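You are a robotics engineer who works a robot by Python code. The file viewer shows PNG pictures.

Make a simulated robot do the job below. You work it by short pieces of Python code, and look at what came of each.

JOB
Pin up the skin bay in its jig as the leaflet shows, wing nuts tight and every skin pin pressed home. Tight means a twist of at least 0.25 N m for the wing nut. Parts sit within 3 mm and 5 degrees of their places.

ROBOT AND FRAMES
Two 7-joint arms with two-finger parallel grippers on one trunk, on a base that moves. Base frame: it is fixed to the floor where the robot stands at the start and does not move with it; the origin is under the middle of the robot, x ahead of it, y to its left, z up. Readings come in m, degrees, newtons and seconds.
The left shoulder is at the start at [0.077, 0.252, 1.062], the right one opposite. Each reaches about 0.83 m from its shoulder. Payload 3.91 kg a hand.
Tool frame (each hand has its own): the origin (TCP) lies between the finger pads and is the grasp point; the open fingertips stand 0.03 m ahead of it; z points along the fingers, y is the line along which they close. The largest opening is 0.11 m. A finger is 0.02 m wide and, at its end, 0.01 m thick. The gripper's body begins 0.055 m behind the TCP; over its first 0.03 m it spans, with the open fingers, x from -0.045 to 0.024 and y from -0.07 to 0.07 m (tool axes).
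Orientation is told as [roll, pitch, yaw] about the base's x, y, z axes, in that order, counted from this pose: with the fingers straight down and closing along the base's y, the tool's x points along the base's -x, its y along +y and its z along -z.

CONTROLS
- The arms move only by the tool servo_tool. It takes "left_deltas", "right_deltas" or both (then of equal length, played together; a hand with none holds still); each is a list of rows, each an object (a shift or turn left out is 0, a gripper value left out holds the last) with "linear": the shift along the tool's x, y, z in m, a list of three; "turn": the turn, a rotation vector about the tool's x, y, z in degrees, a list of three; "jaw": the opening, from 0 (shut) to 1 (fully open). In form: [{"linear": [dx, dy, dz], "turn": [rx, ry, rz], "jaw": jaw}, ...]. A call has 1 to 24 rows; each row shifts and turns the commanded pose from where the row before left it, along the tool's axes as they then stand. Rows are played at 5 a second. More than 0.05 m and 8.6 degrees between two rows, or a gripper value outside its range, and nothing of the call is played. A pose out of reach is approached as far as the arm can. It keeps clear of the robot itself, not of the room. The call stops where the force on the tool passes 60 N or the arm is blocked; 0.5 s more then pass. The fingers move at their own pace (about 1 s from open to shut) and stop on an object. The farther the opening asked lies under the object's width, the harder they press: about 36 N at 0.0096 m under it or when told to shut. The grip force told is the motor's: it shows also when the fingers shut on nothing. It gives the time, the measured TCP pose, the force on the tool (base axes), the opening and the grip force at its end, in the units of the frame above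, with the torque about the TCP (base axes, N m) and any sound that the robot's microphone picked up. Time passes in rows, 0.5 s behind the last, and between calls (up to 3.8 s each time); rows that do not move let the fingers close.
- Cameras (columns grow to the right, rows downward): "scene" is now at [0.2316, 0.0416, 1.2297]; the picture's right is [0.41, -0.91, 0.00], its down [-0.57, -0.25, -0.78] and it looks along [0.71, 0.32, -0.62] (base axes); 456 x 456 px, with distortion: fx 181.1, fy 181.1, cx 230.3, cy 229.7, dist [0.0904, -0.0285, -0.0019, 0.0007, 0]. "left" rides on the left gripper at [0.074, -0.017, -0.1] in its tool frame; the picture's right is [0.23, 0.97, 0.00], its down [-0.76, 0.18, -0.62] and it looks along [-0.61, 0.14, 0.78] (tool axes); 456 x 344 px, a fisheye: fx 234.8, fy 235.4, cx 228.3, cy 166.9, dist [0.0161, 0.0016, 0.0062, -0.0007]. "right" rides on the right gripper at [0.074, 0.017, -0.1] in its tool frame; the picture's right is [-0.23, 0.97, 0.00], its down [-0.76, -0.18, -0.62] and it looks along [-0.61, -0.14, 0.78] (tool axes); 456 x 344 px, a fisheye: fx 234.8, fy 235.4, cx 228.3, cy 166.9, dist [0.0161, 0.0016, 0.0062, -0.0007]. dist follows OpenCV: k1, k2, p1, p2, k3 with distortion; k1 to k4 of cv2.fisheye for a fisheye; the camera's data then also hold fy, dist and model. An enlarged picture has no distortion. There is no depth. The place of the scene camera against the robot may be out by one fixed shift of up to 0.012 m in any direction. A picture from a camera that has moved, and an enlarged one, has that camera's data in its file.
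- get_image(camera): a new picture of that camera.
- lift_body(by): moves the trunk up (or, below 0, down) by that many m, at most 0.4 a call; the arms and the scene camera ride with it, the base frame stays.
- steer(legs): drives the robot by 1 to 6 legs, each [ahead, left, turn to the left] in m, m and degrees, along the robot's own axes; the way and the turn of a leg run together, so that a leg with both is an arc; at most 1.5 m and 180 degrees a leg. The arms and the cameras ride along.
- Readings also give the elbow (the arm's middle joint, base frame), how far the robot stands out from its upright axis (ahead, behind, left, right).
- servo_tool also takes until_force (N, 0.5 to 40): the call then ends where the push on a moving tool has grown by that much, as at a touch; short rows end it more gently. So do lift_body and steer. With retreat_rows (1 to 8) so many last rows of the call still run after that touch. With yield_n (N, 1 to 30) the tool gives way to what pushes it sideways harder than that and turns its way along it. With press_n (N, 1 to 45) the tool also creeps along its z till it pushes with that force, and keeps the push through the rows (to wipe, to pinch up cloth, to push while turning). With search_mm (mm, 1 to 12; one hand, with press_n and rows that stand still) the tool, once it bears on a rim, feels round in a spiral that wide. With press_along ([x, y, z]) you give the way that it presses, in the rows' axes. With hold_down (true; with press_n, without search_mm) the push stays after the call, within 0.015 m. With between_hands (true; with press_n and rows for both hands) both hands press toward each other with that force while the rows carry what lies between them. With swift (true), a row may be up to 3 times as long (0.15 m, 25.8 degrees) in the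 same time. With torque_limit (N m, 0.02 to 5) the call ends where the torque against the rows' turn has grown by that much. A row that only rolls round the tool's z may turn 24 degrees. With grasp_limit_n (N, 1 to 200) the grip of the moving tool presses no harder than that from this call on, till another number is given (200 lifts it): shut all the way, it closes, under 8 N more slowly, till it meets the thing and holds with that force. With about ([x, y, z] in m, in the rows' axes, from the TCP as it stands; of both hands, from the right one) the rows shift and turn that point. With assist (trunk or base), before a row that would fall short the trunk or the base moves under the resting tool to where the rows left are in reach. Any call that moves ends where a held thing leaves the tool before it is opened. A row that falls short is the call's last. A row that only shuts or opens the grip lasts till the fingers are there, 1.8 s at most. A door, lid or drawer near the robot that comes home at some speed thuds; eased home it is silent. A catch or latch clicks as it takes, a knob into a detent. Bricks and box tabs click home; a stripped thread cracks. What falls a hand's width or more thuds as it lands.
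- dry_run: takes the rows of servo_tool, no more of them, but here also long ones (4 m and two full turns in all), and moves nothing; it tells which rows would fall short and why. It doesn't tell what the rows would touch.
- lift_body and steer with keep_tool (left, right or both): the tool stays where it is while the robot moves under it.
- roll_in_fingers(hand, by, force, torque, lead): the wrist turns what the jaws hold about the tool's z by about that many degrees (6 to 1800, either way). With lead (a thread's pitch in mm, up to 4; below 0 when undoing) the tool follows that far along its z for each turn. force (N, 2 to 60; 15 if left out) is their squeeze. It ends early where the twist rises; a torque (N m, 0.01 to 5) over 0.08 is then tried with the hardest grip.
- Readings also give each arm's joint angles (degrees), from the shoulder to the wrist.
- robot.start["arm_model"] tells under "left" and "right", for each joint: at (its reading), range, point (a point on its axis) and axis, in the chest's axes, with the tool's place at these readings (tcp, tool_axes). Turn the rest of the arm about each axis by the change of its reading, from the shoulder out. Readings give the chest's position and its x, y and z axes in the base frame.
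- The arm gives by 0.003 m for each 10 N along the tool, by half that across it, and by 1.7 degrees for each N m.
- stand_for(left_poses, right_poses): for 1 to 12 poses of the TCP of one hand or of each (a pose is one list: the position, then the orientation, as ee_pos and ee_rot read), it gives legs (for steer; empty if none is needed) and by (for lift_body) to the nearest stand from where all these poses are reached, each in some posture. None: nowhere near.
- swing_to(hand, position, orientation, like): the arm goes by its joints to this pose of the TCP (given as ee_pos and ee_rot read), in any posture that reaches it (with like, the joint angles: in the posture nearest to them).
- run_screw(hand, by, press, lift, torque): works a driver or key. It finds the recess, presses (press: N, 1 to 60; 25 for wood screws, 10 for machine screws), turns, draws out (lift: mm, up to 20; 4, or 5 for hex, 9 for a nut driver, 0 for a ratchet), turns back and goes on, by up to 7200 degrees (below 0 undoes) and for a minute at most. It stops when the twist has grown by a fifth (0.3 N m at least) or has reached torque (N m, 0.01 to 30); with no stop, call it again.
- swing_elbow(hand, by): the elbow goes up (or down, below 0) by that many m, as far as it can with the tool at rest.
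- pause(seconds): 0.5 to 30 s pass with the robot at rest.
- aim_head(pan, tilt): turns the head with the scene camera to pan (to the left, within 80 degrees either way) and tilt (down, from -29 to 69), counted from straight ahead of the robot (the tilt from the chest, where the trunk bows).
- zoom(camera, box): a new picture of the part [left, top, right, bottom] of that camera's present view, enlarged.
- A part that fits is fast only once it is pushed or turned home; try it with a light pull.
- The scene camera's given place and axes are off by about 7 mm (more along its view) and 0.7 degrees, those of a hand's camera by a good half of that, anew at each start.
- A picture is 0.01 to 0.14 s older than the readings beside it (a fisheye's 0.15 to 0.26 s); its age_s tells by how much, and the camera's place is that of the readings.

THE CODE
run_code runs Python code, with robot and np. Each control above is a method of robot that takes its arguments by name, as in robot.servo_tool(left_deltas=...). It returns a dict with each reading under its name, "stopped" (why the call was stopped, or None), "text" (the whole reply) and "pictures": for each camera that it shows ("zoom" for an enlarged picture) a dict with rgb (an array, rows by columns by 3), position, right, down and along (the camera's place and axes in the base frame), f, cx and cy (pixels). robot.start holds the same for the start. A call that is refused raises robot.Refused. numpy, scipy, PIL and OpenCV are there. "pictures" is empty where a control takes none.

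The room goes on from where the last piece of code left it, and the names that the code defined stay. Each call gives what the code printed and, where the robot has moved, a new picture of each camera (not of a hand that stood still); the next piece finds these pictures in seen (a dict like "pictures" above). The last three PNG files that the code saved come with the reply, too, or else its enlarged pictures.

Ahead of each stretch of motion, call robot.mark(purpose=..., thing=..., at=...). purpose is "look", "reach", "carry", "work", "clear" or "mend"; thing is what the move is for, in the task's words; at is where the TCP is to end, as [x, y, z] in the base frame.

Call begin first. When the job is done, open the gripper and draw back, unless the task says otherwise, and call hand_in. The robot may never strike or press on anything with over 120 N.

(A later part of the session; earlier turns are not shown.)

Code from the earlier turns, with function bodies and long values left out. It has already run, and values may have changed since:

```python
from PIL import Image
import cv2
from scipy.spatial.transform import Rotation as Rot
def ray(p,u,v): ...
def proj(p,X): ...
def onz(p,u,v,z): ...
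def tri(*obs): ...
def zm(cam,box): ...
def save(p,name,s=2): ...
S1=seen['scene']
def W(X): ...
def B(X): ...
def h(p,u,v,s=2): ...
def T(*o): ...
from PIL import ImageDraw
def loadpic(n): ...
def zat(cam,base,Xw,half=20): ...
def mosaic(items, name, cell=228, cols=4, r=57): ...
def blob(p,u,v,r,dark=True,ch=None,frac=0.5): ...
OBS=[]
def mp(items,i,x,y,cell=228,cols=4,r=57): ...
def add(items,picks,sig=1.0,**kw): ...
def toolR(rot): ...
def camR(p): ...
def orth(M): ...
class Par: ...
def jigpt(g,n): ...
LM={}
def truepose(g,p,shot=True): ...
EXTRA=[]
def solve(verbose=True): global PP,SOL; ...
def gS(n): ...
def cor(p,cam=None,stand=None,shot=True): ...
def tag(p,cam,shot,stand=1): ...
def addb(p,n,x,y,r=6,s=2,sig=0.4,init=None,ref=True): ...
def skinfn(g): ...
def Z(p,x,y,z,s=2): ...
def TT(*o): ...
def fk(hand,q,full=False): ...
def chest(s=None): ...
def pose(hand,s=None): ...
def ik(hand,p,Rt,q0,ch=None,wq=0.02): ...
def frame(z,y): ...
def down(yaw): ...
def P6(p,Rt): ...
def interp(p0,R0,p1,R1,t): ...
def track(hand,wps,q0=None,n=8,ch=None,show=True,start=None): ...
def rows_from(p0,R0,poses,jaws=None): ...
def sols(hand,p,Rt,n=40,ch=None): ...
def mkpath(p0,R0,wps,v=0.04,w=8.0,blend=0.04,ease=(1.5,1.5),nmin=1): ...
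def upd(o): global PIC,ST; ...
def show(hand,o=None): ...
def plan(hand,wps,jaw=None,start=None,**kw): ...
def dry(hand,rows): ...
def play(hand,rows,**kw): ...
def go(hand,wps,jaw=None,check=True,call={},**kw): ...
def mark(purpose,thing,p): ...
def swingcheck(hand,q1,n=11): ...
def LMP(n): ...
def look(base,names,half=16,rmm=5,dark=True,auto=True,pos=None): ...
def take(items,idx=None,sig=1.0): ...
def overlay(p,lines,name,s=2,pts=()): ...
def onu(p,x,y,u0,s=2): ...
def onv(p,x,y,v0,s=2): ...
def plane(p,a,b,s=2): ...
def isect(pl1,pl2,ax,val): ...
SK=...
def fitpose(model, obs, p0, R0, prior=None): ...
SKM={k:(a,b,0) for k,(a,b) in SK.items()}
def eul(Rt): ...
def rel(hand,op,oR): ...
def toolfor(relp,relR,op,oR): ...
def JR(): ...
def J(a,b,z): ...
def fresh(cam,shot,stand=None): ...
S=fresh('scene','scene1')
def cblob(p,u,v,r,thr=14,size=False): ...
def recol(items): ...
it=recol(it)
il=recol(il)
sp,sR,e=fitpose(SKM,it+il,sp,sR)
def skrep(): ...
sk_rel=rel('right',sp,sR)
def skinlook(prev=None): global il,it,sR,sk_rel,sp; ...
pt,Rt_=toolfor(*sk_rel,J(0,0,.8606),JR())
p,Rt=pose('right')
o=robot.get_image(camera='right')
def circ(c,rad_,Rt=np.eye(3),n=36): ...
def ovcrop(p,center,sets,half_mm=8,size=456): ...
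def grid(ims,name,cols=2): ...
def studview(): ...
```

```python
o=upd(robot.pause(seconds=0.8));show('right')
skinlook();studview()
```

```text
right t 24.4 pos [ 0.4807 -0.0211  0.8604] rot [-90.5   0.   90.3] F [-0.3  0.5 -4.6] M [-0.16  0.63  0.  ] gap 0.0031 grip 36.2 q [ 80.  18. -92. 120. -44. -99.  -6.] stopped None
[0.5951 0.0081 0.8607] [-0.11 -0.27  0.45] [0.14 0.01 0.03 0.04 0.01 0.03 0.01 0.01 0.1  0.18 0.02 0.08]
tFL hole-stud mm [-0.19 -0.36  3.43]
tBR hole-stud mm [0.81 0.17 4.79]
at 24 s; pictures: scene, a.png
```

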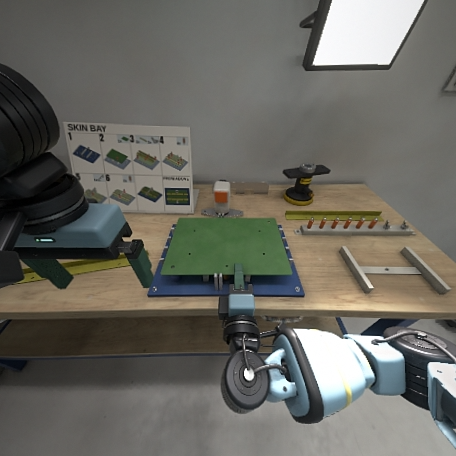

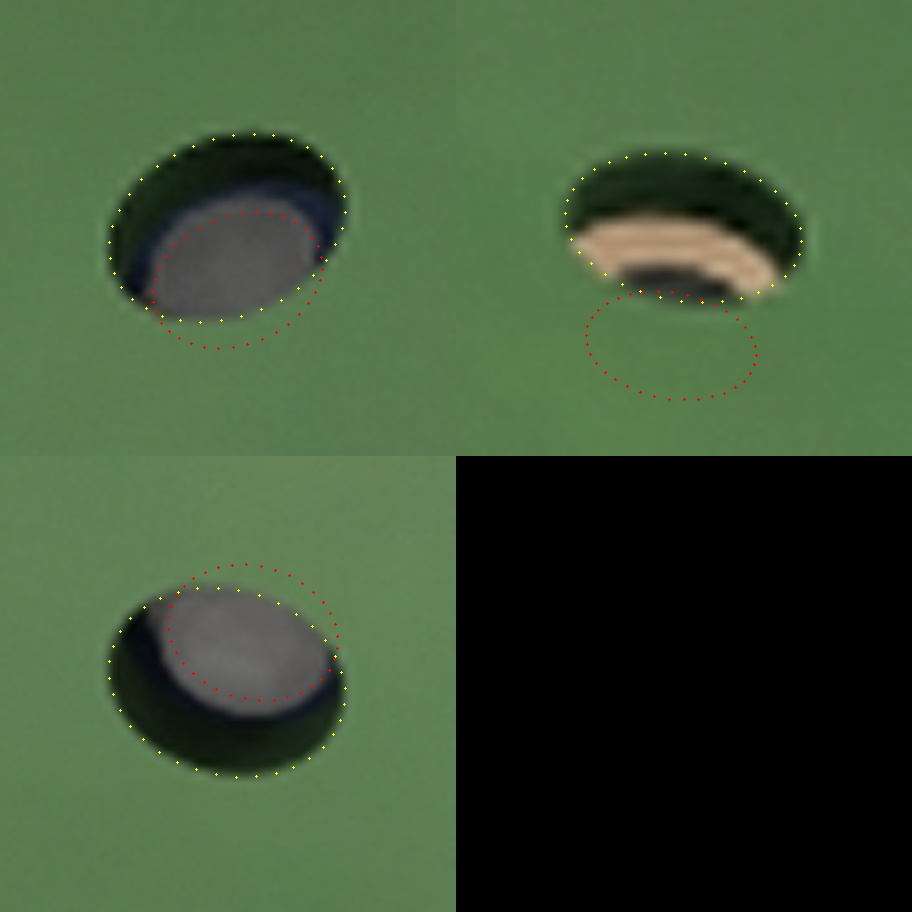

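```python
pt,Rt_=toolfor(*sk_rel,J(0.0002,0,.8468),JR()); p,Rt=pose('right'); print(pt-p)
mark('carry','skin',pt)
o=go('right',[([pt[0],pt[1],p[2]-0.002],Rt_),(pt,Rt_)],v=0.002,blend=0.0005,check=False,call=dict(until_force=7))
skinlook(True);studview()
```

```text
[-0.0002  0.0004 -0.0134]
right t 26.4 pos [ 0.4818 -0.0206  0.8463] rot [-90.4  -0.1  90.2] F [-0.2 -0.6 -3.2] M [-0.27  0.59  0.  ] gap 0.0031 grip 35.9 q [ 79.  18. -92. 118. -44. -98.  -5.] stopped None
    ["right joints allow a turn about the tool's z of: [210.0, -190.0]"]
[0.5954 0.0085 0.8477] [0.02 0.01 0.31] [0.02 0.04 0.06 0.02 0.08 0.04 0.11 0.07 0.09]
tFL hole-stud mm [ 0.35  0.21 -8.81]
tBR hole-stud mm [ 0.71  0.3  -8.92]
at 26 s; pictures: scene, right, a.png
```

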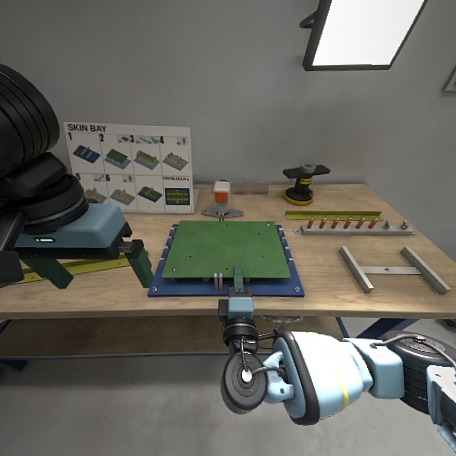

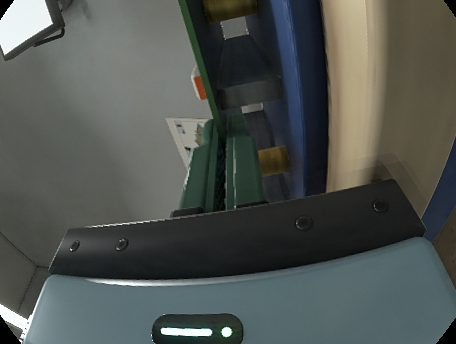

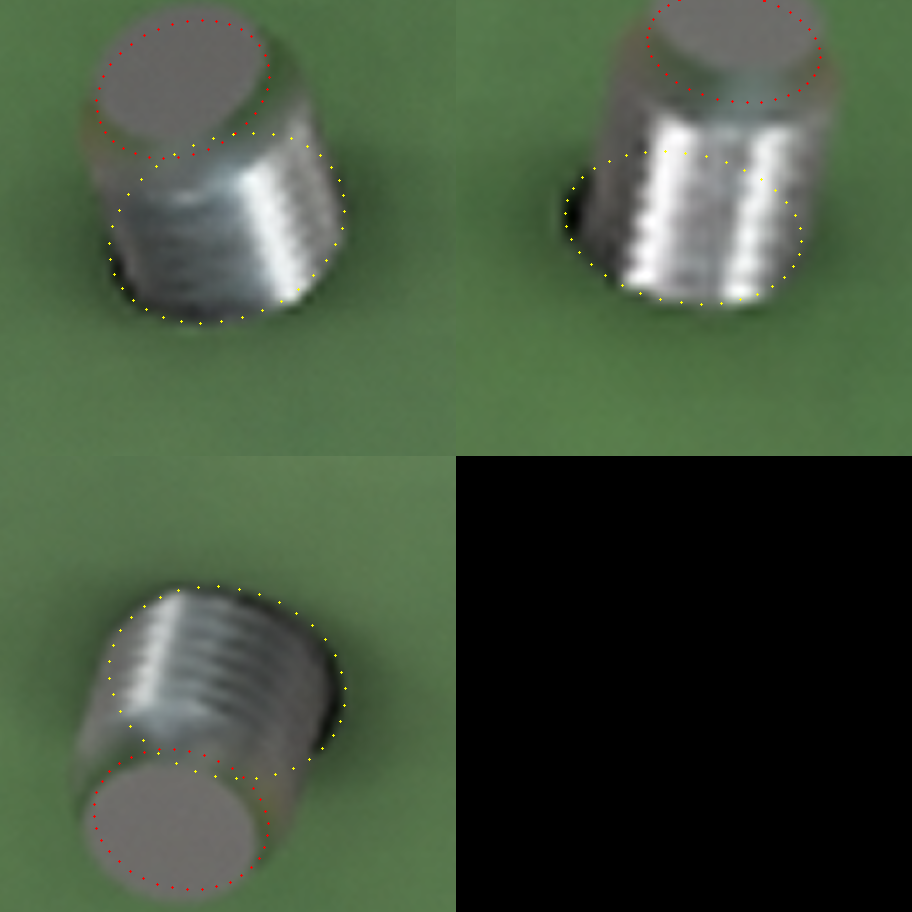

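```python
p,Rt=pose('right')
mark('clear','skin',[.43,-.0206,.846])
rows=rows_from(p,Rt,[(p+[0,0,-.0007],Rt)]*2,[None,None])+[{'linear':[0,0,0],'jaw':0.014/0.11}]
o=play('right',rows)
z=tag(zm('right',[170,0,330,190]),'right','x');save(z,'b.png')
p,Rt=pose('right')
print(dry('right',plan('right',[(p+[-.045,0,0],Rt),(p+[-.045,0,.05],Rt)])))
```

```text
right t 27.9 pos [ 0.4816 -0.0207  0.8446] rot [-90.4  -0.1  90.2] F [ 0.6  0.  -0.1] M [-0.01  0.02  0.04] gap 0.0139 grip 0.1 q [ 79.  18. -92. 118. -45. -98.  -5.] stopped None
    ["right joints allow a turn about the tool's z of: [210.0, -190.0]"]
every row is in reach
at 28 s; pictures: scene, right, b.png
```

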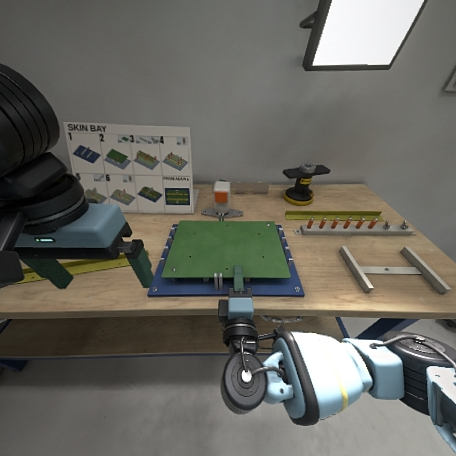

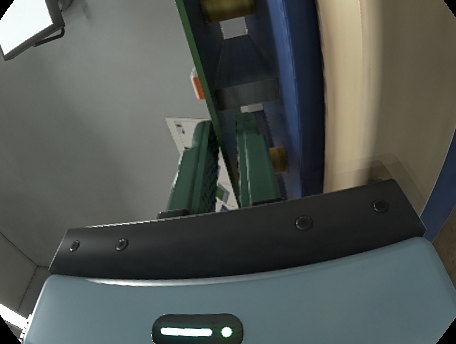

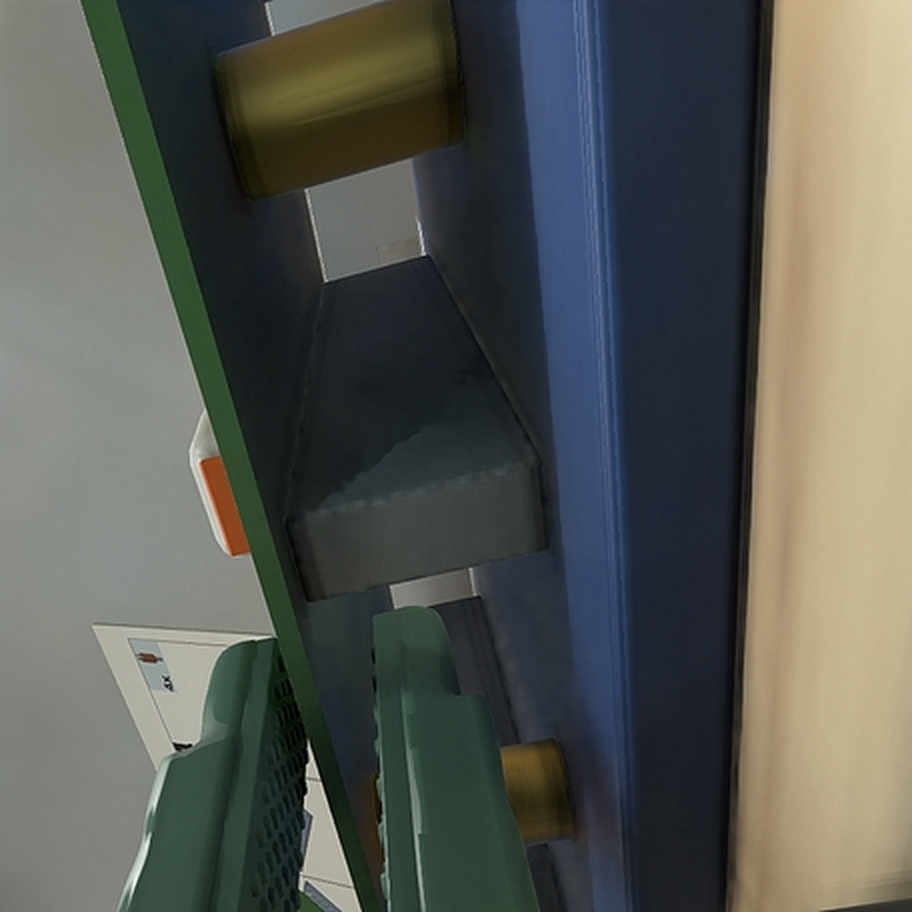

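```python
p,Rt=pose('right')
for yaw in (90,-90):
    print('yaw',yaw)
    Rm=interp(p,Rt,p,down(yaw),0.5)[1]
    w=[(p+[-.045,0,0],Rt),(p+[-.04,-.005,.05],Rt),([.50,-.15,.97],Rm),([.56,-.29,.99],down(yaw))]
    q=track('right',w); print(dry('right',plan('right',w)))
    cp,cR=chest(); ch2=(cp+[.19,-.1,0],cR)
    print(' next stand')
    track('right',[([.804,-.39,.837],down(yaw)),([.78,-.35,.92],down(yaw)),([.70,-.2,.93],down(0)),([.62,.008,.92],down(-yaw)),([.62,.008,.882],down(-yaw))],q0=q,ch=ch2,start=(np.array([.75,-.39,.99]),down(yaw)))
for z in (0,0.3,0.8): print([W(onz(cor(S),u,455,z)) for u in (30,228,430)])
```

```text
yaw 90
[ 0.437 -0.021  0.845] [  77.   18.  -96.  122.  -49. -104.   -7.] err 0.0 worst 0.0 elbow [ 0.3  -0.32  0.83]
[ 0.442 -0.026  0.895] [  80.   17.  -92.  129.  -45. -106.  -14.] err 0.0 worst 0.0 elbow [ 0.32 -0.32  0.84]
[ 0.5  -0.15  0.97] [  91.   30.  -48.  133.   34. -115.  -26.] err 0.0 worst 0.0 elbow [ 0.34 -0.4   0.93]
[ 0.56 -0.29  0.99] [ 117.   43.  -61.   89.   85. -115.  -47.] err 0.0 worst 0.0 elbow [ 0.34 -0.46  1.05]
every row is in reach
 next stand
[ 0.804 -0.39   0.837] [105.  38. -68.  76.  74. -98. -56.] err 0.0 worst 0.0 elbow [ 0.53 -0.54  0.99]
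[ 0.78 -0.35  0.92] [ 112.   37.  -65.   84.   79. -107.  -47.] err 0.0 worst 0.0 elbow [ 0.55 -0.53  1.02]
[ 0.7  -0.2   0.93] [ 108.   22.  -61.   98.   79. -115.   70.] err 0.0 worst 0.0 elbow [ 0.58 -0.46  1.  ]
[0.62  0.008 0.92 ] [ 106.  -10.  -64.   83.   69. -115.  172.] err 20.1 worst 20.1 elbow [ 0.58 -0.27  0.98]
[0.62  0.008 0.882] [ 100.  -10.  -64.   85.   63. -115.  172.] err 11.8 worst 19.2 elbow [ 0.57 -0.27  0.95]
yaw -90
[ 0.437 -0.021  0.845] [  77.   18.  -96.  122.  -49. -104.   -7.] err 0.0 worst 0.0 elbow [ 0.3  -0.32  0.83]
[ 0.442 -0.026  0.895] [  80.   17.  -92.  129.  -45. -106.  -14.] err 0.0 worst 0.0 elbow [ 0.32 -0.32  0.84]
[ 0.5  -0.15  0.97] [ 170.   52. -147.  129.   31.   -4.  -70.] err 0.0 worst 0.0 elbow [ 0.24 -0.5   1.21]
[ 0.56 -0.29  0.99] [ 120.   42.  -65.  118.   94. -115. -172.] err 191.0 worst 191.0 elbow [ 0.34 -0.46  1.06]
right hand would fall short: row 17, 18, 19, 20, 21, 22, 23, 24 (row 17: joint 7 at its end (1 is at the shoulder); short by 0.011 m and 6.0 degrees; another posture of the arm reaches the last pose; with assist the robot looks for a place from which the rows are in reach)
 next stand
[ 0.804 -0.39   0.837] [ 151.   30. -147.  111.   71.  -43. -172.] err 163.4 worst 195.2 elbow [ 0.54 -0.51  1.18]
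[ 0.78 -0.35  0.92] [ 164.   26. -147.  118.   82.  -44. -172.] err 165.6 worst 165.6 elbow [ 0.51 -0.49  1.25]
[ 0.7  -0.2   0.93] [ 170.    6. -147.   98.  -34.   51. -135.] err 0.0 worst 220.5 elbow [ 0.51 -0.37  1.29]
[0.62  0.008 0.92 ] [ 124.   -4.  -83.   91.  -90.   96. -172.] err 24.5 worst 24.5 elbow [ 0.6  -0.3   1.07]
[0.62  0.008 0.882] [ 124.   -3.  -90.   92.  -90.   89. -172.] err 23.7 worst 24.4 elbow [ 0.6  -0.3   1.07]
[array([0.1804, 0.825 , 0.    ]), array([ 0.1976, -0.002 ,  0.    ]), array([ 0.1818, -0.8574,  0.    ])]
[array([0.1922, 0.6257, 0.3   ]), array([ 0.2052, -0.0006,  0.3   ]), array([ 0.1933, -0.6484,  0.3   ])]
[array([0.2118, 0.2936, 0.8   ]), array([0.2179, 0.0017, 0.8   ]), array([ 0.2123, -0.3002,  0.8   ])]
at 28 s; pictures: scene
```

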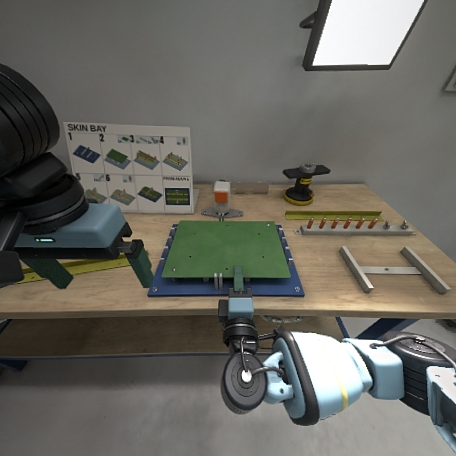

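```python
p,Rt=pose('right')
Rm=interp(p,Rt,p,down(60),0.55)[1]
w=[(p+[-.047,0,0],Rt,0.02,0.008),(p+[-.045,-.005,.045],Rt,0.03,0.02),([.50,-.13,.96],Rm),([.56,-.22,.98],down(20)),([.60,-.28,.98],down(-90))]
q=track('right',w)
rows=plan('right',w,jaw=[(2,0.03)]);print(len(rows),dry('right',rows))
```

```text
Traceback (most recent call last):
  File "code44", line 5, in <module>
    q=track('right',w)
  File "code19", line 6, in track
    for p1,R1 in wps:
        ^^^^^
ValueError: too many values to unpack (expected 2)
at 28 s; pictures: none, as the robot has not moved
```

```python
_track=track
def track(hand,wps,**kw): return _track(hand,[x[:2] for x in wps],**kw)
q=track('right',w)
rows=plan('right',w,jaw=[(2,0.03)]);t=dry('right',rows);print(len(rows),t)
if t.startswith('every'):
    mark('clear','skin',[.60,-.28,.98]); o=play('right',rows)
```

```text
[ 0.435 -0.021  0.845] [  76.   18.  -96.  123.  -50. -104.   -8.] err 0.0 worst 0.0 elbow [ 0.3  -0.32  0.83]
[ 0.437 -0.026  0.89 ] [  80.   17.  -92.  129.  -46. -106.  -13.] err 0.0 worst 0.0 elbow [ 0.31 -0.32  0.84]
[ 0.5  -0.13  0.96] [  60.  -23.  -17.  128.  -36. -115.  -79.] err 20.7 worst 20.7 elbow [ 0.24 -0.11  0.81]
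[ 0.56 -0.22  0.98] [ 124.  -23.   68.   54.  -78. -115.  -49.] err 97.5 worst 113.7 elbow [ 0.39 -0.15  1.08]
[ 0.6  -0.28  0.98] [ 118.  -23.   60.   66.  -74. -115.   51.] err 35.9 worst 90.3 elbow [ 0.39 -0.15  1.05]
34 right hand would fall short: row 8, 9, 10, 11, 12, 13, 14, 15, 16, 17, 18, 19, 20, 21, 22, 23, 24 (row 8: the arm would meet the robot's body; short by 0.023 m and 8.0 degrees; another posture of the arm reaches the last pose; with assist the robot looks for a place from which the rows are in reach)
at 28 s; pictures: scene
```

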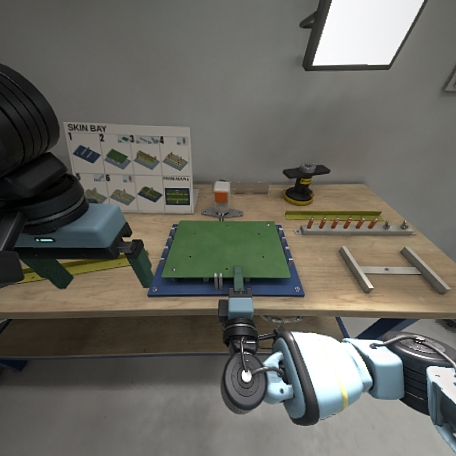

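```python
for mid,ym,f in [([.50,-.17,.96],90,.5),([.52,-.2,.96],75,.5),([.52,-.22,.95],60,.5),([.50,-.24,.94],45,.45)]:
    Rm=interp(p,Rt,p,down(ym),f)[1]
    w=[(p+[-.047,0,0],Rt,0.02,0.008),(p+[-.045,-.01,.045],Rt,0.03,0.02),(mid,Rm),([.58,-.28,.97],down(ym-50)),([.60,-.28,.97],down(-90))]
    rows=plan('right',w,jaw=[(2,0.03)]);t=dry('right',rows);print(len(rows),t[:150]); q=track('right',w[2:],start=w[1][:2],q0=[80,17,-92,129,-46,-106,-13])
```

```text
36 every row is in reach
[ 0.5  -0.17  0.96] [  87.   33.  -44.  135.   33. -113.  -29.] err 0.0 worst 0.0 elbow [ 0.32 -0.42  0.91]
[ 0.58 -0.28  0.97] [ 113.   39.  -58.   84.   80. -115.    1.] err 0.0 worst 0.0 elbow [ 0.35 -0.44  1.03]
[ 0.6  -0.28  0.97] [ 114.   36.  -58.   78.   77. -115.  127.] err 0.0 worst 0.0 elbow [ 0.36 -0.43  1.04]
35 every row is in reach
[ 0.52 -0.2   0.96] [  86.   36.  -42.  132.   32. -112.  -26.] err 0.0 worst 0.0 elbow [ 0.32 -0.43  0.91]
[ 0.58 -0.28  0.97] [ 113.   39.  -58.   84.   80. -115.   16.] err 0.0 worst 0.0 elbow [ 0.35 -0.44  1.03]
[ 0.6  -0.28  0.97] [ 114.   36.  -58.   78.   77. -115.  127.] err 0.0 worst 0.0 elbow [ 0.36 -0.43  1.04]
34 every row is in reach
[ 0.52 -0.22  0.95] [  83.   37.  -40.  132.   29. -113.  -21.] err 0.0 worst 0.0 elbow [ 0.3  -0.44  0.9 ]
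[ 0.58 -0.28  0.97] [ 113.   39.  -58.   84.   80. -115.   31.] err 0.0 worst 0.0 elbow [ 0.35 -0.44  1.03]
[ 0.6  -0.28  0.97] [ 114.   36.  -58.   78.   77. -115.  127.] err 0.0 worst 0.0 elbow [ 0.36 -0.43  1.04]
33 every row is in reach
[ 0.5  -0.24  0.94] [  78.   42.  -41.  138.   23. -111.  -14.] err 0.0 worst 0.0 elbow [ 0.28 -0.46  0.9 ]
[ 0.58 -0.28  0.97] [ 113.   39.  -58.   84.   80. -115.   46.] err 0.0 worst 0.0 elbow [ 0.35 -0.44  1.03]
[ 0.6  -0.28  0.97] [ 114.   36.  -58.   78.   77. -115.  127.] err 0.0 worst 0.0 elbow [ 0.36 -0.43  1.04]
at 28 s; pictures: scene
```

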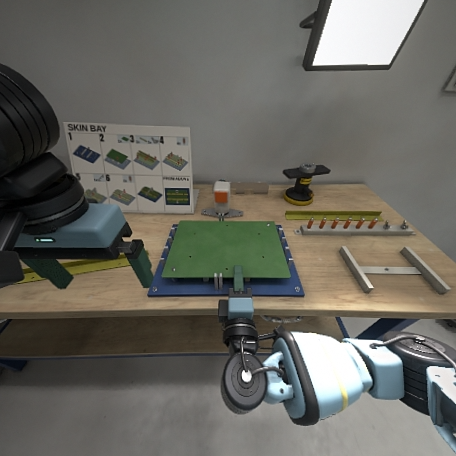

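```python
GP2=np.array([[x,y,z] for x in (-.01,.01) for y in (-.03,.03) for z in (.03,)]+[[x,y,z] for x in (-.045,.024) for y in (-.058,.058) for z in (-.055,-.1)]+[[.095,y,z] for y in (-.04,.04) for z in (-.08,-.12)])
def lowest(hand,w,**kw):
    poses,seg=mkpath(*pose(hand),w,**kw); out=[]
    for (a,b),s in zip(poses,seg):
        g=a+GP2@b.T; g=g[g[:,0]>0.425]
        if len(g): out.append((round(s,1),np.round(g[g[:,2].argmin()],3).tolist()))
    return out
lo=lowest('right',w);print(lo[4:20])
if all(x[1][2]>0.875 for x in lo if x[0]>2.0):
    mark('clear','skin',[.60,-.28,.97]); o=play('right',rows)
```

```text
[(np.float64(2.1), [0.47, -0.057, 0.862]), (np.float64(2.3), [0.477, -0.093, 0.867]), (np.float64(2.4), [0.483, -0.128, 0.873]), (np.float64(2.6), [0.489, -0.163, 0.879]), (np.float64(2.8), [0.495, -0.198, 0.886]), (np.float64(2.9), [0.503, -0.23, 0.894]), (np.float64(3.1), [0.51, -0.241, 0.899]), (np.float64(3.2), [0.512, -0.243, 0.901]), (np.float64(3.2), [0.516, -0.245, 0.904]), (np.float64(3.3), [0.521, -0.246, 0.908]), (np.float64(3.4), [0.526, -0.247, 0.911]), (np.float64(3.5), [0.532, -0.247, 0.915]), (np.float64(3.6), [0.539, -0.247, 0.919]), (np.float64(3.7), [0.546, -0.247, 0.924]), (np.float64(3.8), [0.554, -0.248, 0.929]), (np.float64(3.9), [0.562, -0.248, 0.934])]
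at 28 s; pictures: none, as the robot has not moved
```

```python
w=[(p+[-.047,0,0],Rt,0.02,0.008),(p+[-.045,-.01,.055],Rt,0.03,0.02),([.505,-.24,.948],Rm),([.58,-.28,.97],down(-5)),([.60,-.28,.97],down(-90))]
mark('clear','skin',[.60,-.28,.97]); o=go('right',w,jaw=[(2,0.03)])
```

```text
right t 35.2 pos [ 0.5997 -0.2802  0.9706] rot [ -0.4   0.2 -90. ] F [ 0.3 -0.6 -0.5] M [0.01 0.01 0.01] gap 0.0299 grip 0.0 q [ 125.   40.  -77.   78.   90. -105.  129.] stopped None
    ["right joints allow a turn about the tool's z of: [40.0, -300.0]"]
at 35 s; pictures: scene, right
```

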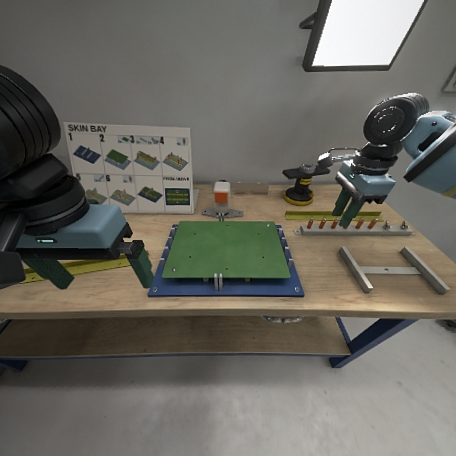

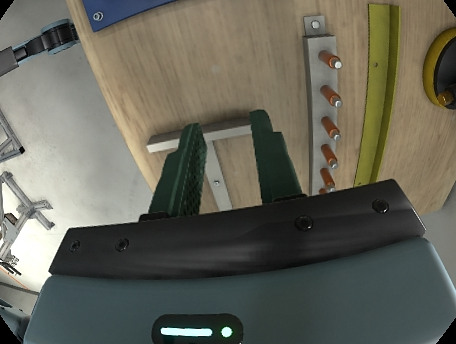

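```python
R4=fresh('right','right4');S=fresh('scene','scene1');L=fresh('left','left1')
print(S['position']-S1['position'],S['along']-S1['along'])
i1=look(R4,['p0','p1','p2','p3','p4','sFR'],auto=False)
STL={'h0':np.array([.558,.314,.8045]),'h1':np.array([.518,.51,.8045])}; STR={'r0':np.array([.781,-.291,.8045]),'r1':np.array([.782,-.491,.8045])}
i2=look(S,list(STL),pos=STL,auto=False,rmm=8)+look(L,list(STL),pos=STL,auto=False,rmm=8)+look(R4,list(STR),pos=STR,auto=False,rmm=8)+look(S,list(STR),pos=STR,auto=False,rmm=8)
mosaic(i1+i2,'a.png')
z=tag(zm('right',[0,0,110,110]),'right','right4');save(z,'b.png')
```

```text
[-0.0002 -0.0002  0.0012] [ 0.     -0.0001  0.    ]
at 35 s; pictures: a.png, b.png
```

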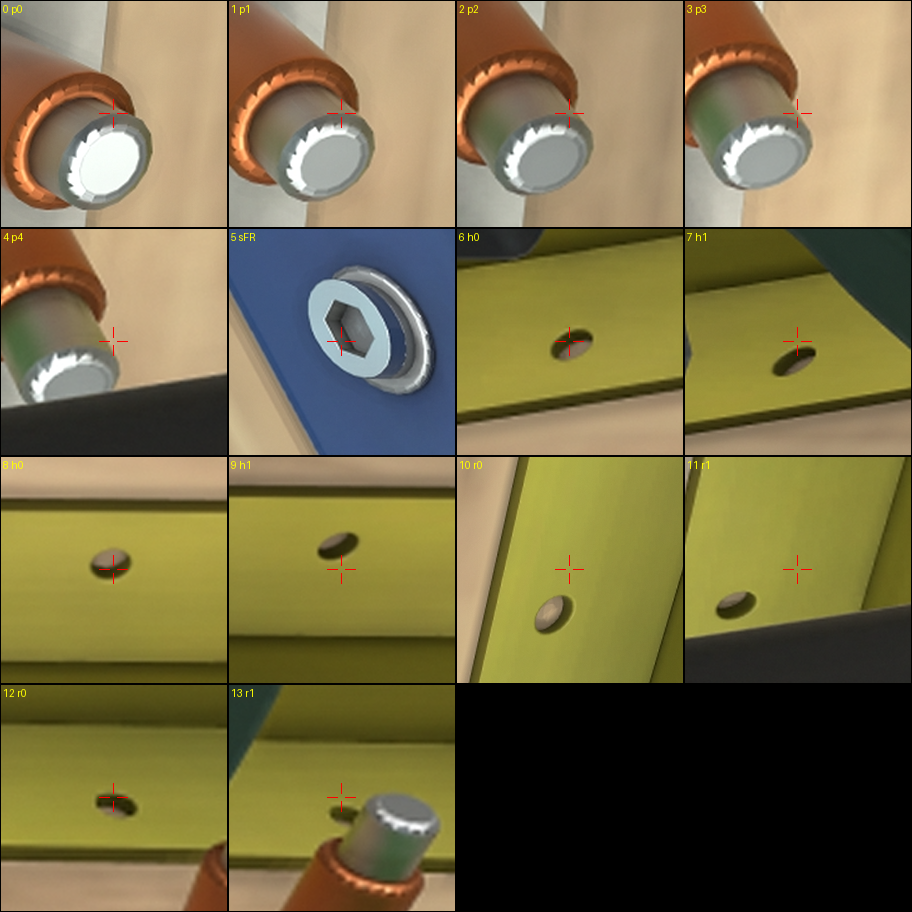

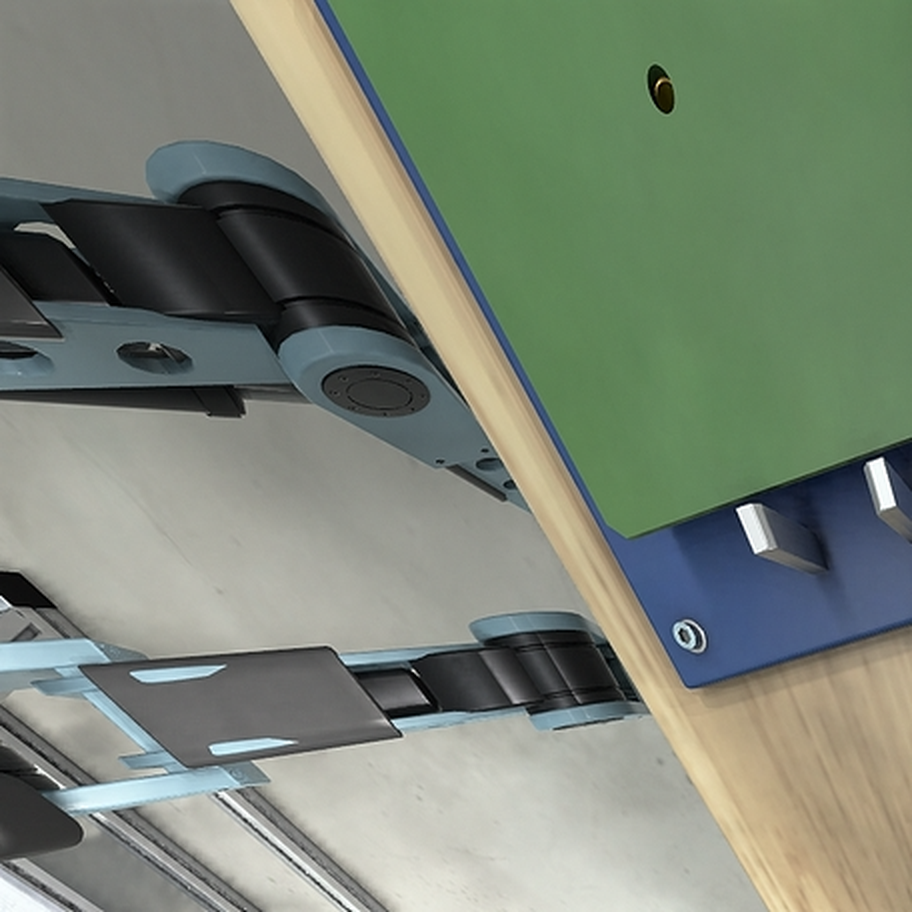

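```python
al=i1+i2
def mpk(items,i,x,y): 
    p,u,v=mp(items,i,x,y); return (p,u,v,items[i][3])
oh=[mpk(al,6,572,345),mpk(al,7,794,361),mpk(al,8,110,563),mpk(al,9,338,545)]
for a,b in ((0,2),(1,3)):
    X,e=tri((cor(oh[a][0]),*oh[a][1:3]),(cor(oh[b][0]),*oh[b][1:3])); print(W(X),e,[W(onz(cor(oh[k][0]),*oh[k][1:3],.8045)) for k in (a,b)])
e1=tag(zat('left',cor(L),[.58,.243,.81],22),'left','left1');save(e1,'a.png')
e2=tag(zat('scene',cor(S),[.79,-.218,.81],12),'scene','scene1');save(e2,'b.png')
e3=tag(zat('left',cor(L),[.52,.585,.81],22),'left','left1');save(e3,'c.png')
```

```text
[0.5569 0.313  0.8049] [0.0002, 0.0002] [array([0.5573, 0.3133, 0.8045]), array([0.5569, 0.3131, 0.8045])]
[0.4962 0.4763 0.8314] [0.0002, 0.0002] [array([0.5142, 0.5077, 0.8045]), array([0.5137, 0.5062, 0.8045])]
at 35 s; pictures: a.png, b.png, c.png
```

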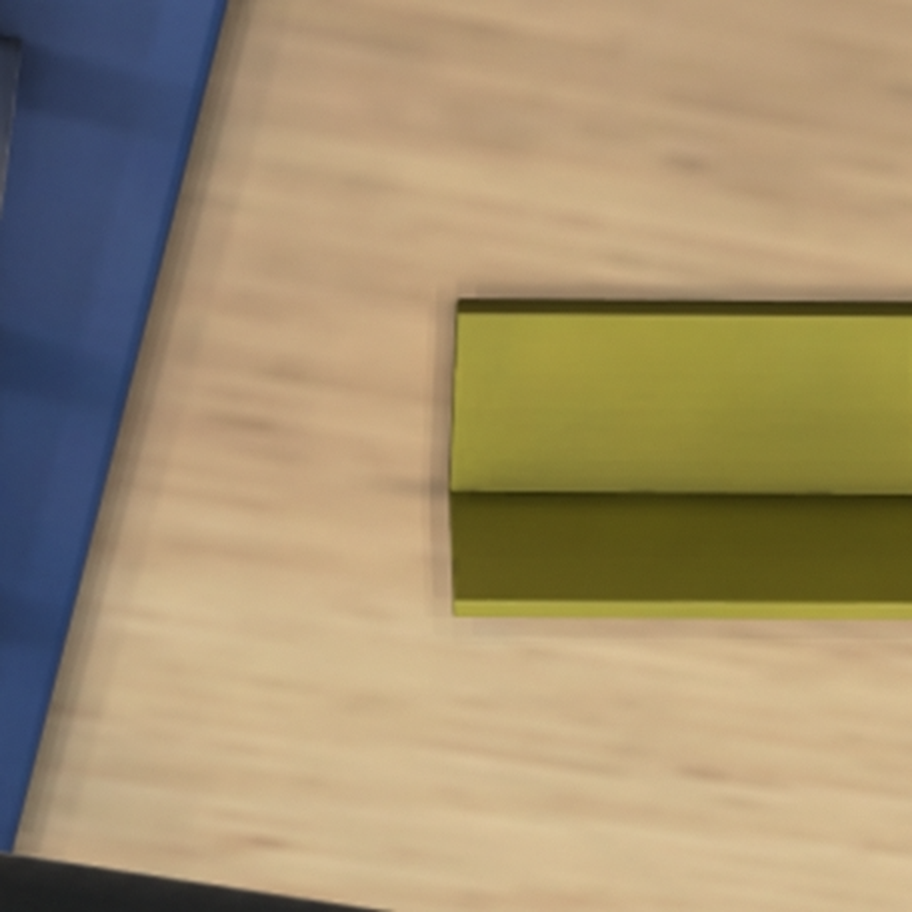

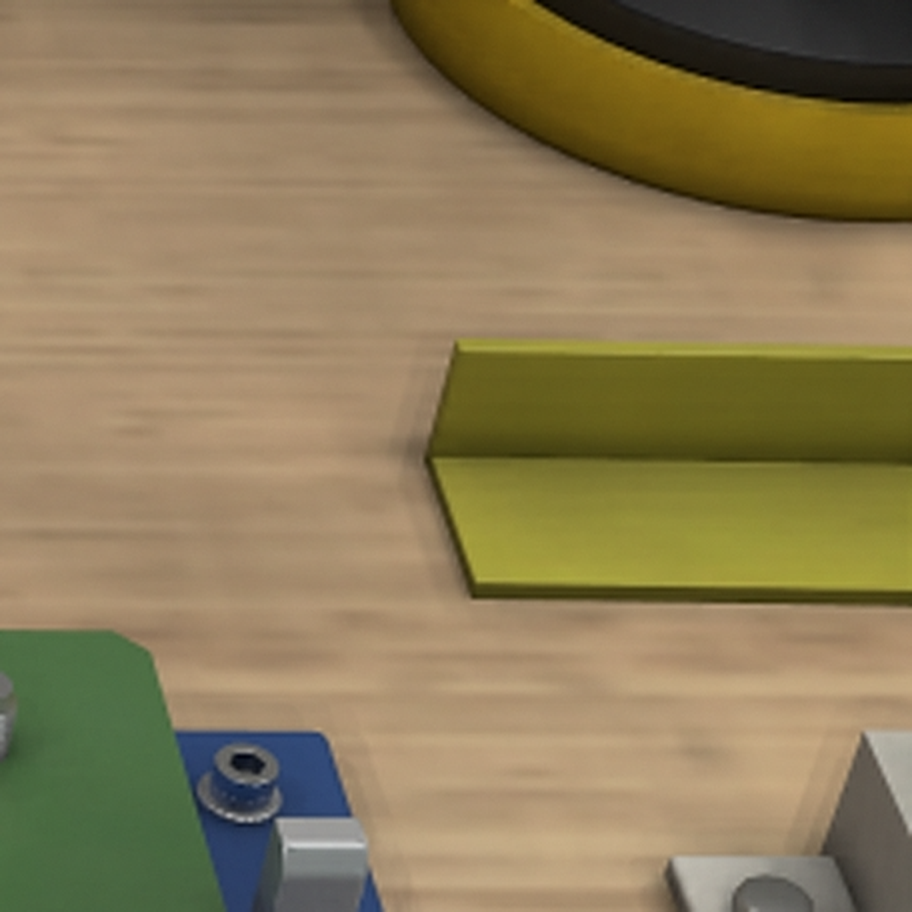

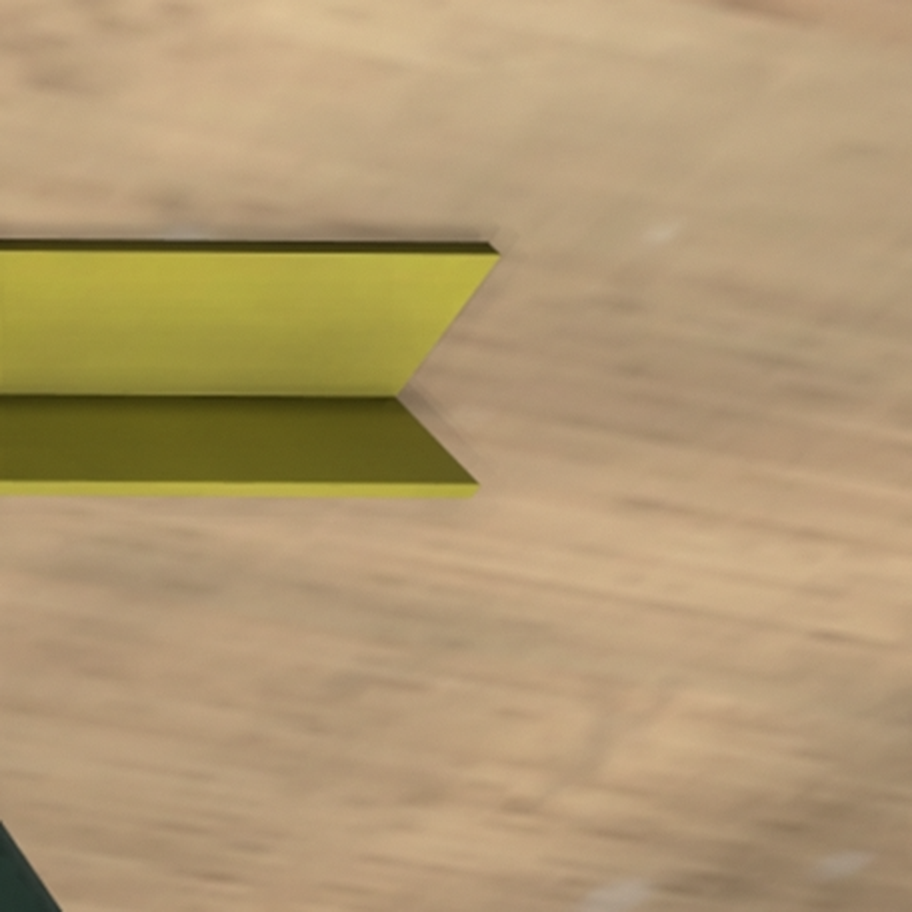

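```python
h0=np.array([.557,.313,.8045]);h1=np.array([.5138,.5070,.8045]); print(np.linalg.norm(h1-h0))
ey=(h1-h0)/np.linalg.norm(h1-h0);ex=np.cross(ey,[0,0,1]);gR=np.array([ex,ey,[0,0,1]]).T;gp=(h0+h1)/2+ey*0.0005
print(gp,eul(gR))
loc=lambda X:np.round((X-gp)@gR*1000,1)
print('flange edge',loc(Z(e1,457,314,.8045)),loc(Z(e3,500,254,.8045)),'inner corner',loc(Z(e1,450,491,.8045)),loc(Z(e3,397,397,.8045)))
for z in (.802,.8015): print('bottom',z,loc(Z(e1,458,298,z)),loc(Z(e3,489,241,z)))
for z in (.822,.824,.826): print('top',z,loc(Z(e1,453,600,z)),loc(Z(e1,453,616,z)),loc(Z(e3,480,484,z)))
```

```text
0.19875170439520765
[0.5353 0.4105 0.8045] [ 0.    0.   12.55]
flange edge [  -9.4 -173.9    0. ] [-10.  171.9   0. ] inner corner [  19.2 -173.9    0. ] [ 18.9 172.4   0. ]
bottom 0.802 [  -9.8 -173.7   -2.5] [-10.4 171.8  -2.5]
bottom 0.8015 [  -9.4 -173.7   -3. ] [-10.  172.4  -3. ]
top 0.822 [  20.5 -173.9   17.5] [  23.2 -173.8   17.5] [ 19.9 173.6  17.5]
top 0.824 [  18.5 -174.    19.5] [  21.2 -173.9   19.5] [ 17.9 171.   19.5]
top 0.826 [  16.5 -174.1   21.5] [  19.1 -174.    21.5] [ 15.9 168.5  21.5]
at 35 s; pictures: none, as the robot has not moved
```

```python
gp[2]=.804
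g=gp+gR@[.0205,0,0]; g[2]=.8375; Rg=down(102.55)
w=[(g+[-.01,-.02,.085],Rg),(g+[0,0,.04],Rg,0.025,0.015),(g,Rg,0.015)]
track('left',w)
mark('reach','stringer',g)
o=go('left',w,jaw=[(0,0.028)])
```

```text
[0.545 0.395 0.922] [ 110.   58.  -64.   91.   83. -105.  133.] err 0.0 worst 0.0 elbow [0.27 0.52 1.03]
[0.555 0.415 0.878] [ 106.   59.  -65.   87.   81. -100.  129.] err 0.0 worst 0.0 elbow [0.27 0.52 1.02]
[0.555 0.415 0.838] [102.  59. -67.  87.  79. -95. 128.] err 0.0 worst 0.0 elbow [0.27 0.52 1.01]
left t 39.3 pos [0.5565 0.4152 0.8363] rot [  0.3  -0.1 102.6] F [-0.6 -0.4  0.4] M [ 0.03  0.03 -0.03] gap 0.0282 grip 0.1 q [113.  60. -84.  86.  86. -88. 129.] stopped None
    ["left joints allow a turn about the tool's z of: [300.0, -40.0]"]
at 39 s; pictures: scene, left
```

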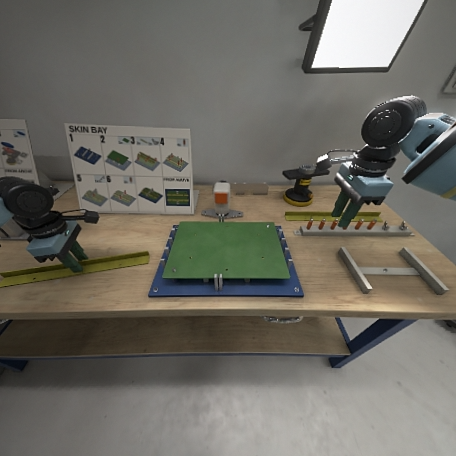

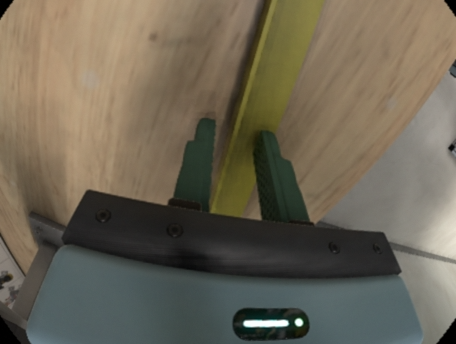

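```python
o=play('left',[{'linear':[0,0,0],'jaw':0.0}])
R4=fresh('right','right4');S=fresh('scene','scene5')
print(S['position']-S1['position'],S['along']-S1['along'])
BN=[k for k in SK if k[0]=='b']
for k in BN: LM['j'+k]=J(*SK[k],.847)
i0=recol(look(S,['j'+k for k in BN],pos=LM,rmm=7,auto=False))
i1=look(S,['sFL','sFR','sBR','tFL','tBR'],auto=False)
i2=look(R4,['p0','p1','p2','p3','sFR'],auto=False)
i3=look(R4,list(STR),pos=STR,auto=False,rmm=6)+look(S,['r0'],pos=STR,auto=False,rmm=6)
al=i0+i1+i2+i3;mosaic(al,'a.png',cols=5,cell=200)
```

```text
left t 40.1 pos [0.5565 0.4151 0.8363] rot [  0.3  -0.1 102.6] F [-0.7 -0.2  0.6] M [ 0.01 -0.05 -0.02] gap 0.0022 grip 36.4 q [113.  60. -84.  86.  86. -88. 129.] stopped None
    ["left joints allow a turn about the tool's z of: [300.0, -40.0]"]
[-0.001  -0.0008  0.0048] [ 0.     -0.0001  0.    ]
at 40 s; pictures: scene, left, a.png
```

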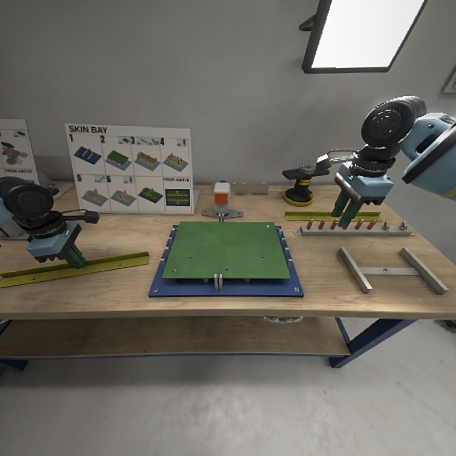

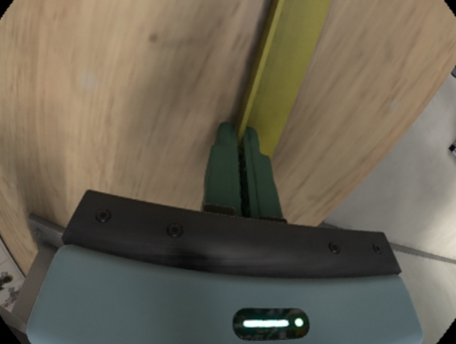

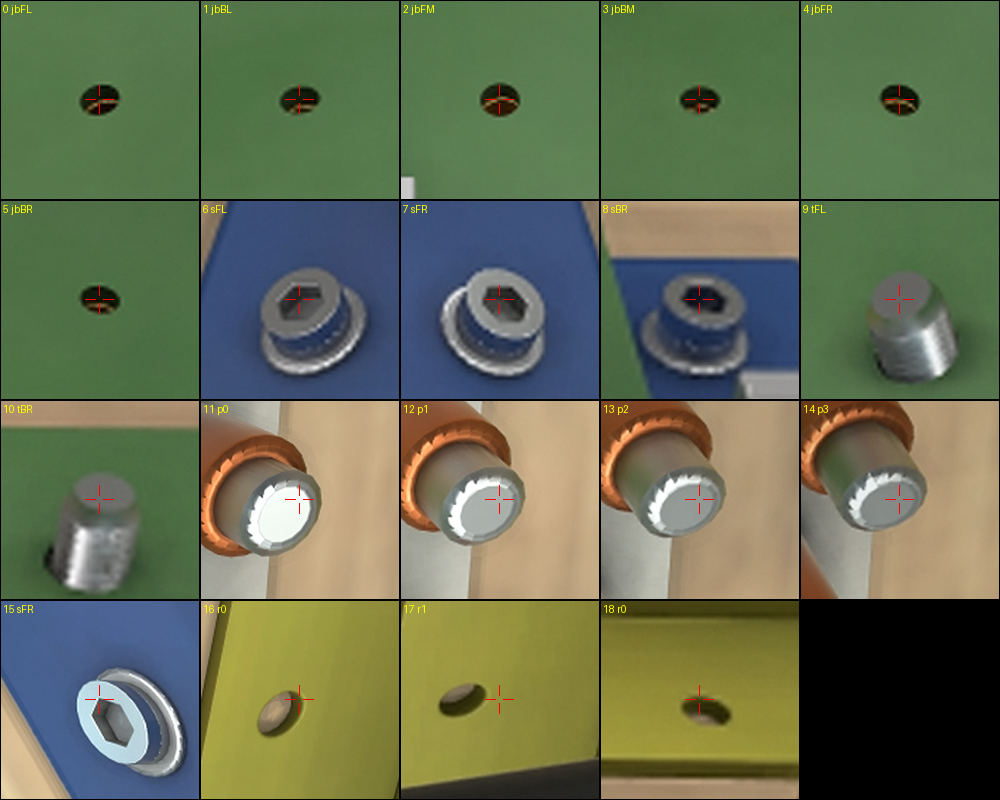

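```python
OBS[:]=[o if o[1] not in('tFL','tBR') else o[:4]+(o[4]*5,) for o in OBS]
LM.update(STR)
take(i0)
add(al,{6:(301,302),7:(505,302),8:(704,299),9:(903,294),10:(104,493),11:(284,512),12:(488,511),13:(687,508),14:(887,505),15:(112,721),16:(280,713),17:(462,700),18:(706,711)},cell=200,cols=5,sig=1.2)
def jfn(g):
    o=[]
    for k in BN: o+=list((g('lm_j'+k)-jigpt(g,k)-[0,0,.003])/[.0003,.0003,.0001])
    d=g('lm_r1')-g('lm_r0'); o+=[d[2]/.0001,(np.linalg.norm(d)-.2)/.0001]
    return o
EXTRA[:]=[skinfn,jfn]
def brief():
    for n in SOL:
        if not n.startswith('lm_k'): print(n,SOL[n],'+-',PP[n][:3])
solve(False);brief()
```

```text
cam_scene [-0.0028  0.0004 -0.0145 -0.0001  0.0076 -0.0102] +- [0.0024 0.0029 0.0035]
shift [0.002  0.0008 0.0038] +- [0.0025 0.0023 0.0037]
cam_left [-0.0052 -0.0025 -0.003   0.0004  0.0018  0.    ] +- [0.0003 0.0005 0.0008]
cam_right [ 0.0014  0.0011  0.004   0.0018 -0.0038 -0.001 ] +- [0.0003 0.0006 0.0006]
stand0 [-0.0004  0.0006 -0.0008] +- [0.0009 0.0009 0.0014]
stand1 [ 0. -0.  0.] +- [0. 0. 0.]
jig [0.5946 0.0078 0.0044] +- [0.0006 0.0005 0.0013]
lay [0.046  0.1    0.0859 0.0001 0.1198 0.1801 0.0878 0.1349] +- [0.0001 0.0002 0.0002]
z [0.844  0.8174 0.8568] +- [0.0006 0.0007 0.0007]
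fing [0.0096 0.0556 0.0299] +- [0.0002 0.0003 0.0007]
shot_scene1 [-0.0003  0.0002  0.      0.0003 -0.0005 -0.0002] +- [0.0005 0.0005 0.0005]
shot_left1 [ 0.0001 -0.0005 -0.0001 -0.0002 -0.0002  0.0002] +- [0.0005 0.0006 0.0005]
shot_right1 [ 0.0001 -0.0002 -0.0003 -0.0006 -0.0001 -0.0006] +- [0.0005 0.0005 0.0005]
shot_scene0 [-0.     -0.0003  0.0003 -0.0003  0.0001 -0.    ] +- [0.0006 0.0006 0.0005]
shot_left0 [ 0.      0.0004  0.0001  0.0005  0.0001 -0.0002] +- [0.0006 0.0006 0.0005]
shot_right2 [ 0.0001  0.     -0.0001 -0.001   0.0001  0.0003] +- [0.0005 0.0005 0.0005]
lm_p0 [ 0.7022 -0.2711  0.864 ] +- [0.0007 0.0005 0.0008]
lm_p1 [ 0.7025 -0.3113  0.864 ] +- [0.0007 0.0006 0.0007]
lm_p2 [ 0.7027 -0.3512  0.8639] +- [0.0007 0.0006 0.0007]
lm_p3 [ 0.7029 -0.3911  0.8638] +- [0.0007 0.0006 0.0007]
lm_p4 [ 0.7031 -0.4312  0.8638] +- [0.0009 0.0007 0.0007]
lm_p5 [ 0.7034 -0.4712  0.8637] +- [0.0009 0.0007 0.0007]
shot_scene5 [ 0.0001  0.0002 -0.0003 -0.0002  0.0002  0.0002] +- [0.0005 0.0005 0.0005]
lm_jbFL [0.5483 0.1077 0.847 ] +- [0.0007 0.0006 0.0007]
lm_jbBL [0.6402 0.1081 0.847 ] +- [0.0007 0.0006 0.0007]
lm_jbFM [0.5088 0.0075 0.847 ] +- [0.0006 0.0005 0.0007]
lm_jbBM [0.6807 0.0083 0.847 ] +- [0.0007 0.0006 0.0007]
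lm_jbFR [ 0.5492 -0.0923  0.847 ] +- [0.0006 0.0005 0.0007]
lm_jbBR [ 0.6411 -0.0919  0.847 ] +- [0.0007 0.0005 0.0007]
shot_right4 [-0.0001  0.0004  0.0003  0.0003  0.0005 -0.0008] +- [0.0005 0.0005 0.0005]
lm_r0 [ 0.7808 -0.2926  0.802 ] +- [0.0009 0.0006 0.001 ]
lm_r1 [ 0.7788 -0.4926  0.802 ] +- [0.0009 0.0006 0.001 ]
at 40 s; pictures: none, as the robot has not moved
```

```python
STM={'A':(0,-.1,0),'B':(0,.1,0)}
p,Rt=pose('left')
g_rel=rel('left',gp,gR); print(g_rel[0],eul(g_rel[1]))
g_rel=(np.array([g_rel[0][0],np.sign(g_rel[0][1])*.0205,g_rel[0][2]]),g_rel[1])
def HJ(k): return SOL['lm_j'+k]
tp=(HJ('bFL')+HJ('bFR'))/2+[0,0,.003]; d=HJ('bFL')-HJ('bFR'); tR=Rot.from_euler('z',np.arctan2(-d[0],d[1])).as_matrix()
pt,Rt_=toolfor(*g_rel,tp+[0,0,.015],tR); print(pt)
mark('carry','stringer',pt-[0,0,.015])
w=[(p+[0,0,.085],Rt,0.025),([pt[0],pt[1]+.17,.928],Rt_),(pt+[0,0,.028],Rt_,0.03,0.02),(pt,Rt_,0.012)]
rows=plan('left',w,v=0.035,ease=(2,2))+[{'linear':[0,0,0]}]*2
t=dry('left',rows);print(t)
if t.startswith('every'): o=play('left',rows)
```

```text
[-0.      0.0215  0.0324] [179.9    0.3  -89.95]
[0.5694 0.0077 0.8973]
every row is in reach
left t 44.6 pos [0.5677 0.0081 0.8992] rot [ 0.3  0.  90.3] F [-0.6 -0.6 -0.7] M [ 0.01 -0.06  0.03] gap 0.0022 grip 35.7 q [121.   9. -84.  74.  88. -96. 155.] stopped None
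    ["left joints allow a turn about the tool's z of: [320.0, -20.0]"]
at 45 s; pictures: scene, left
```

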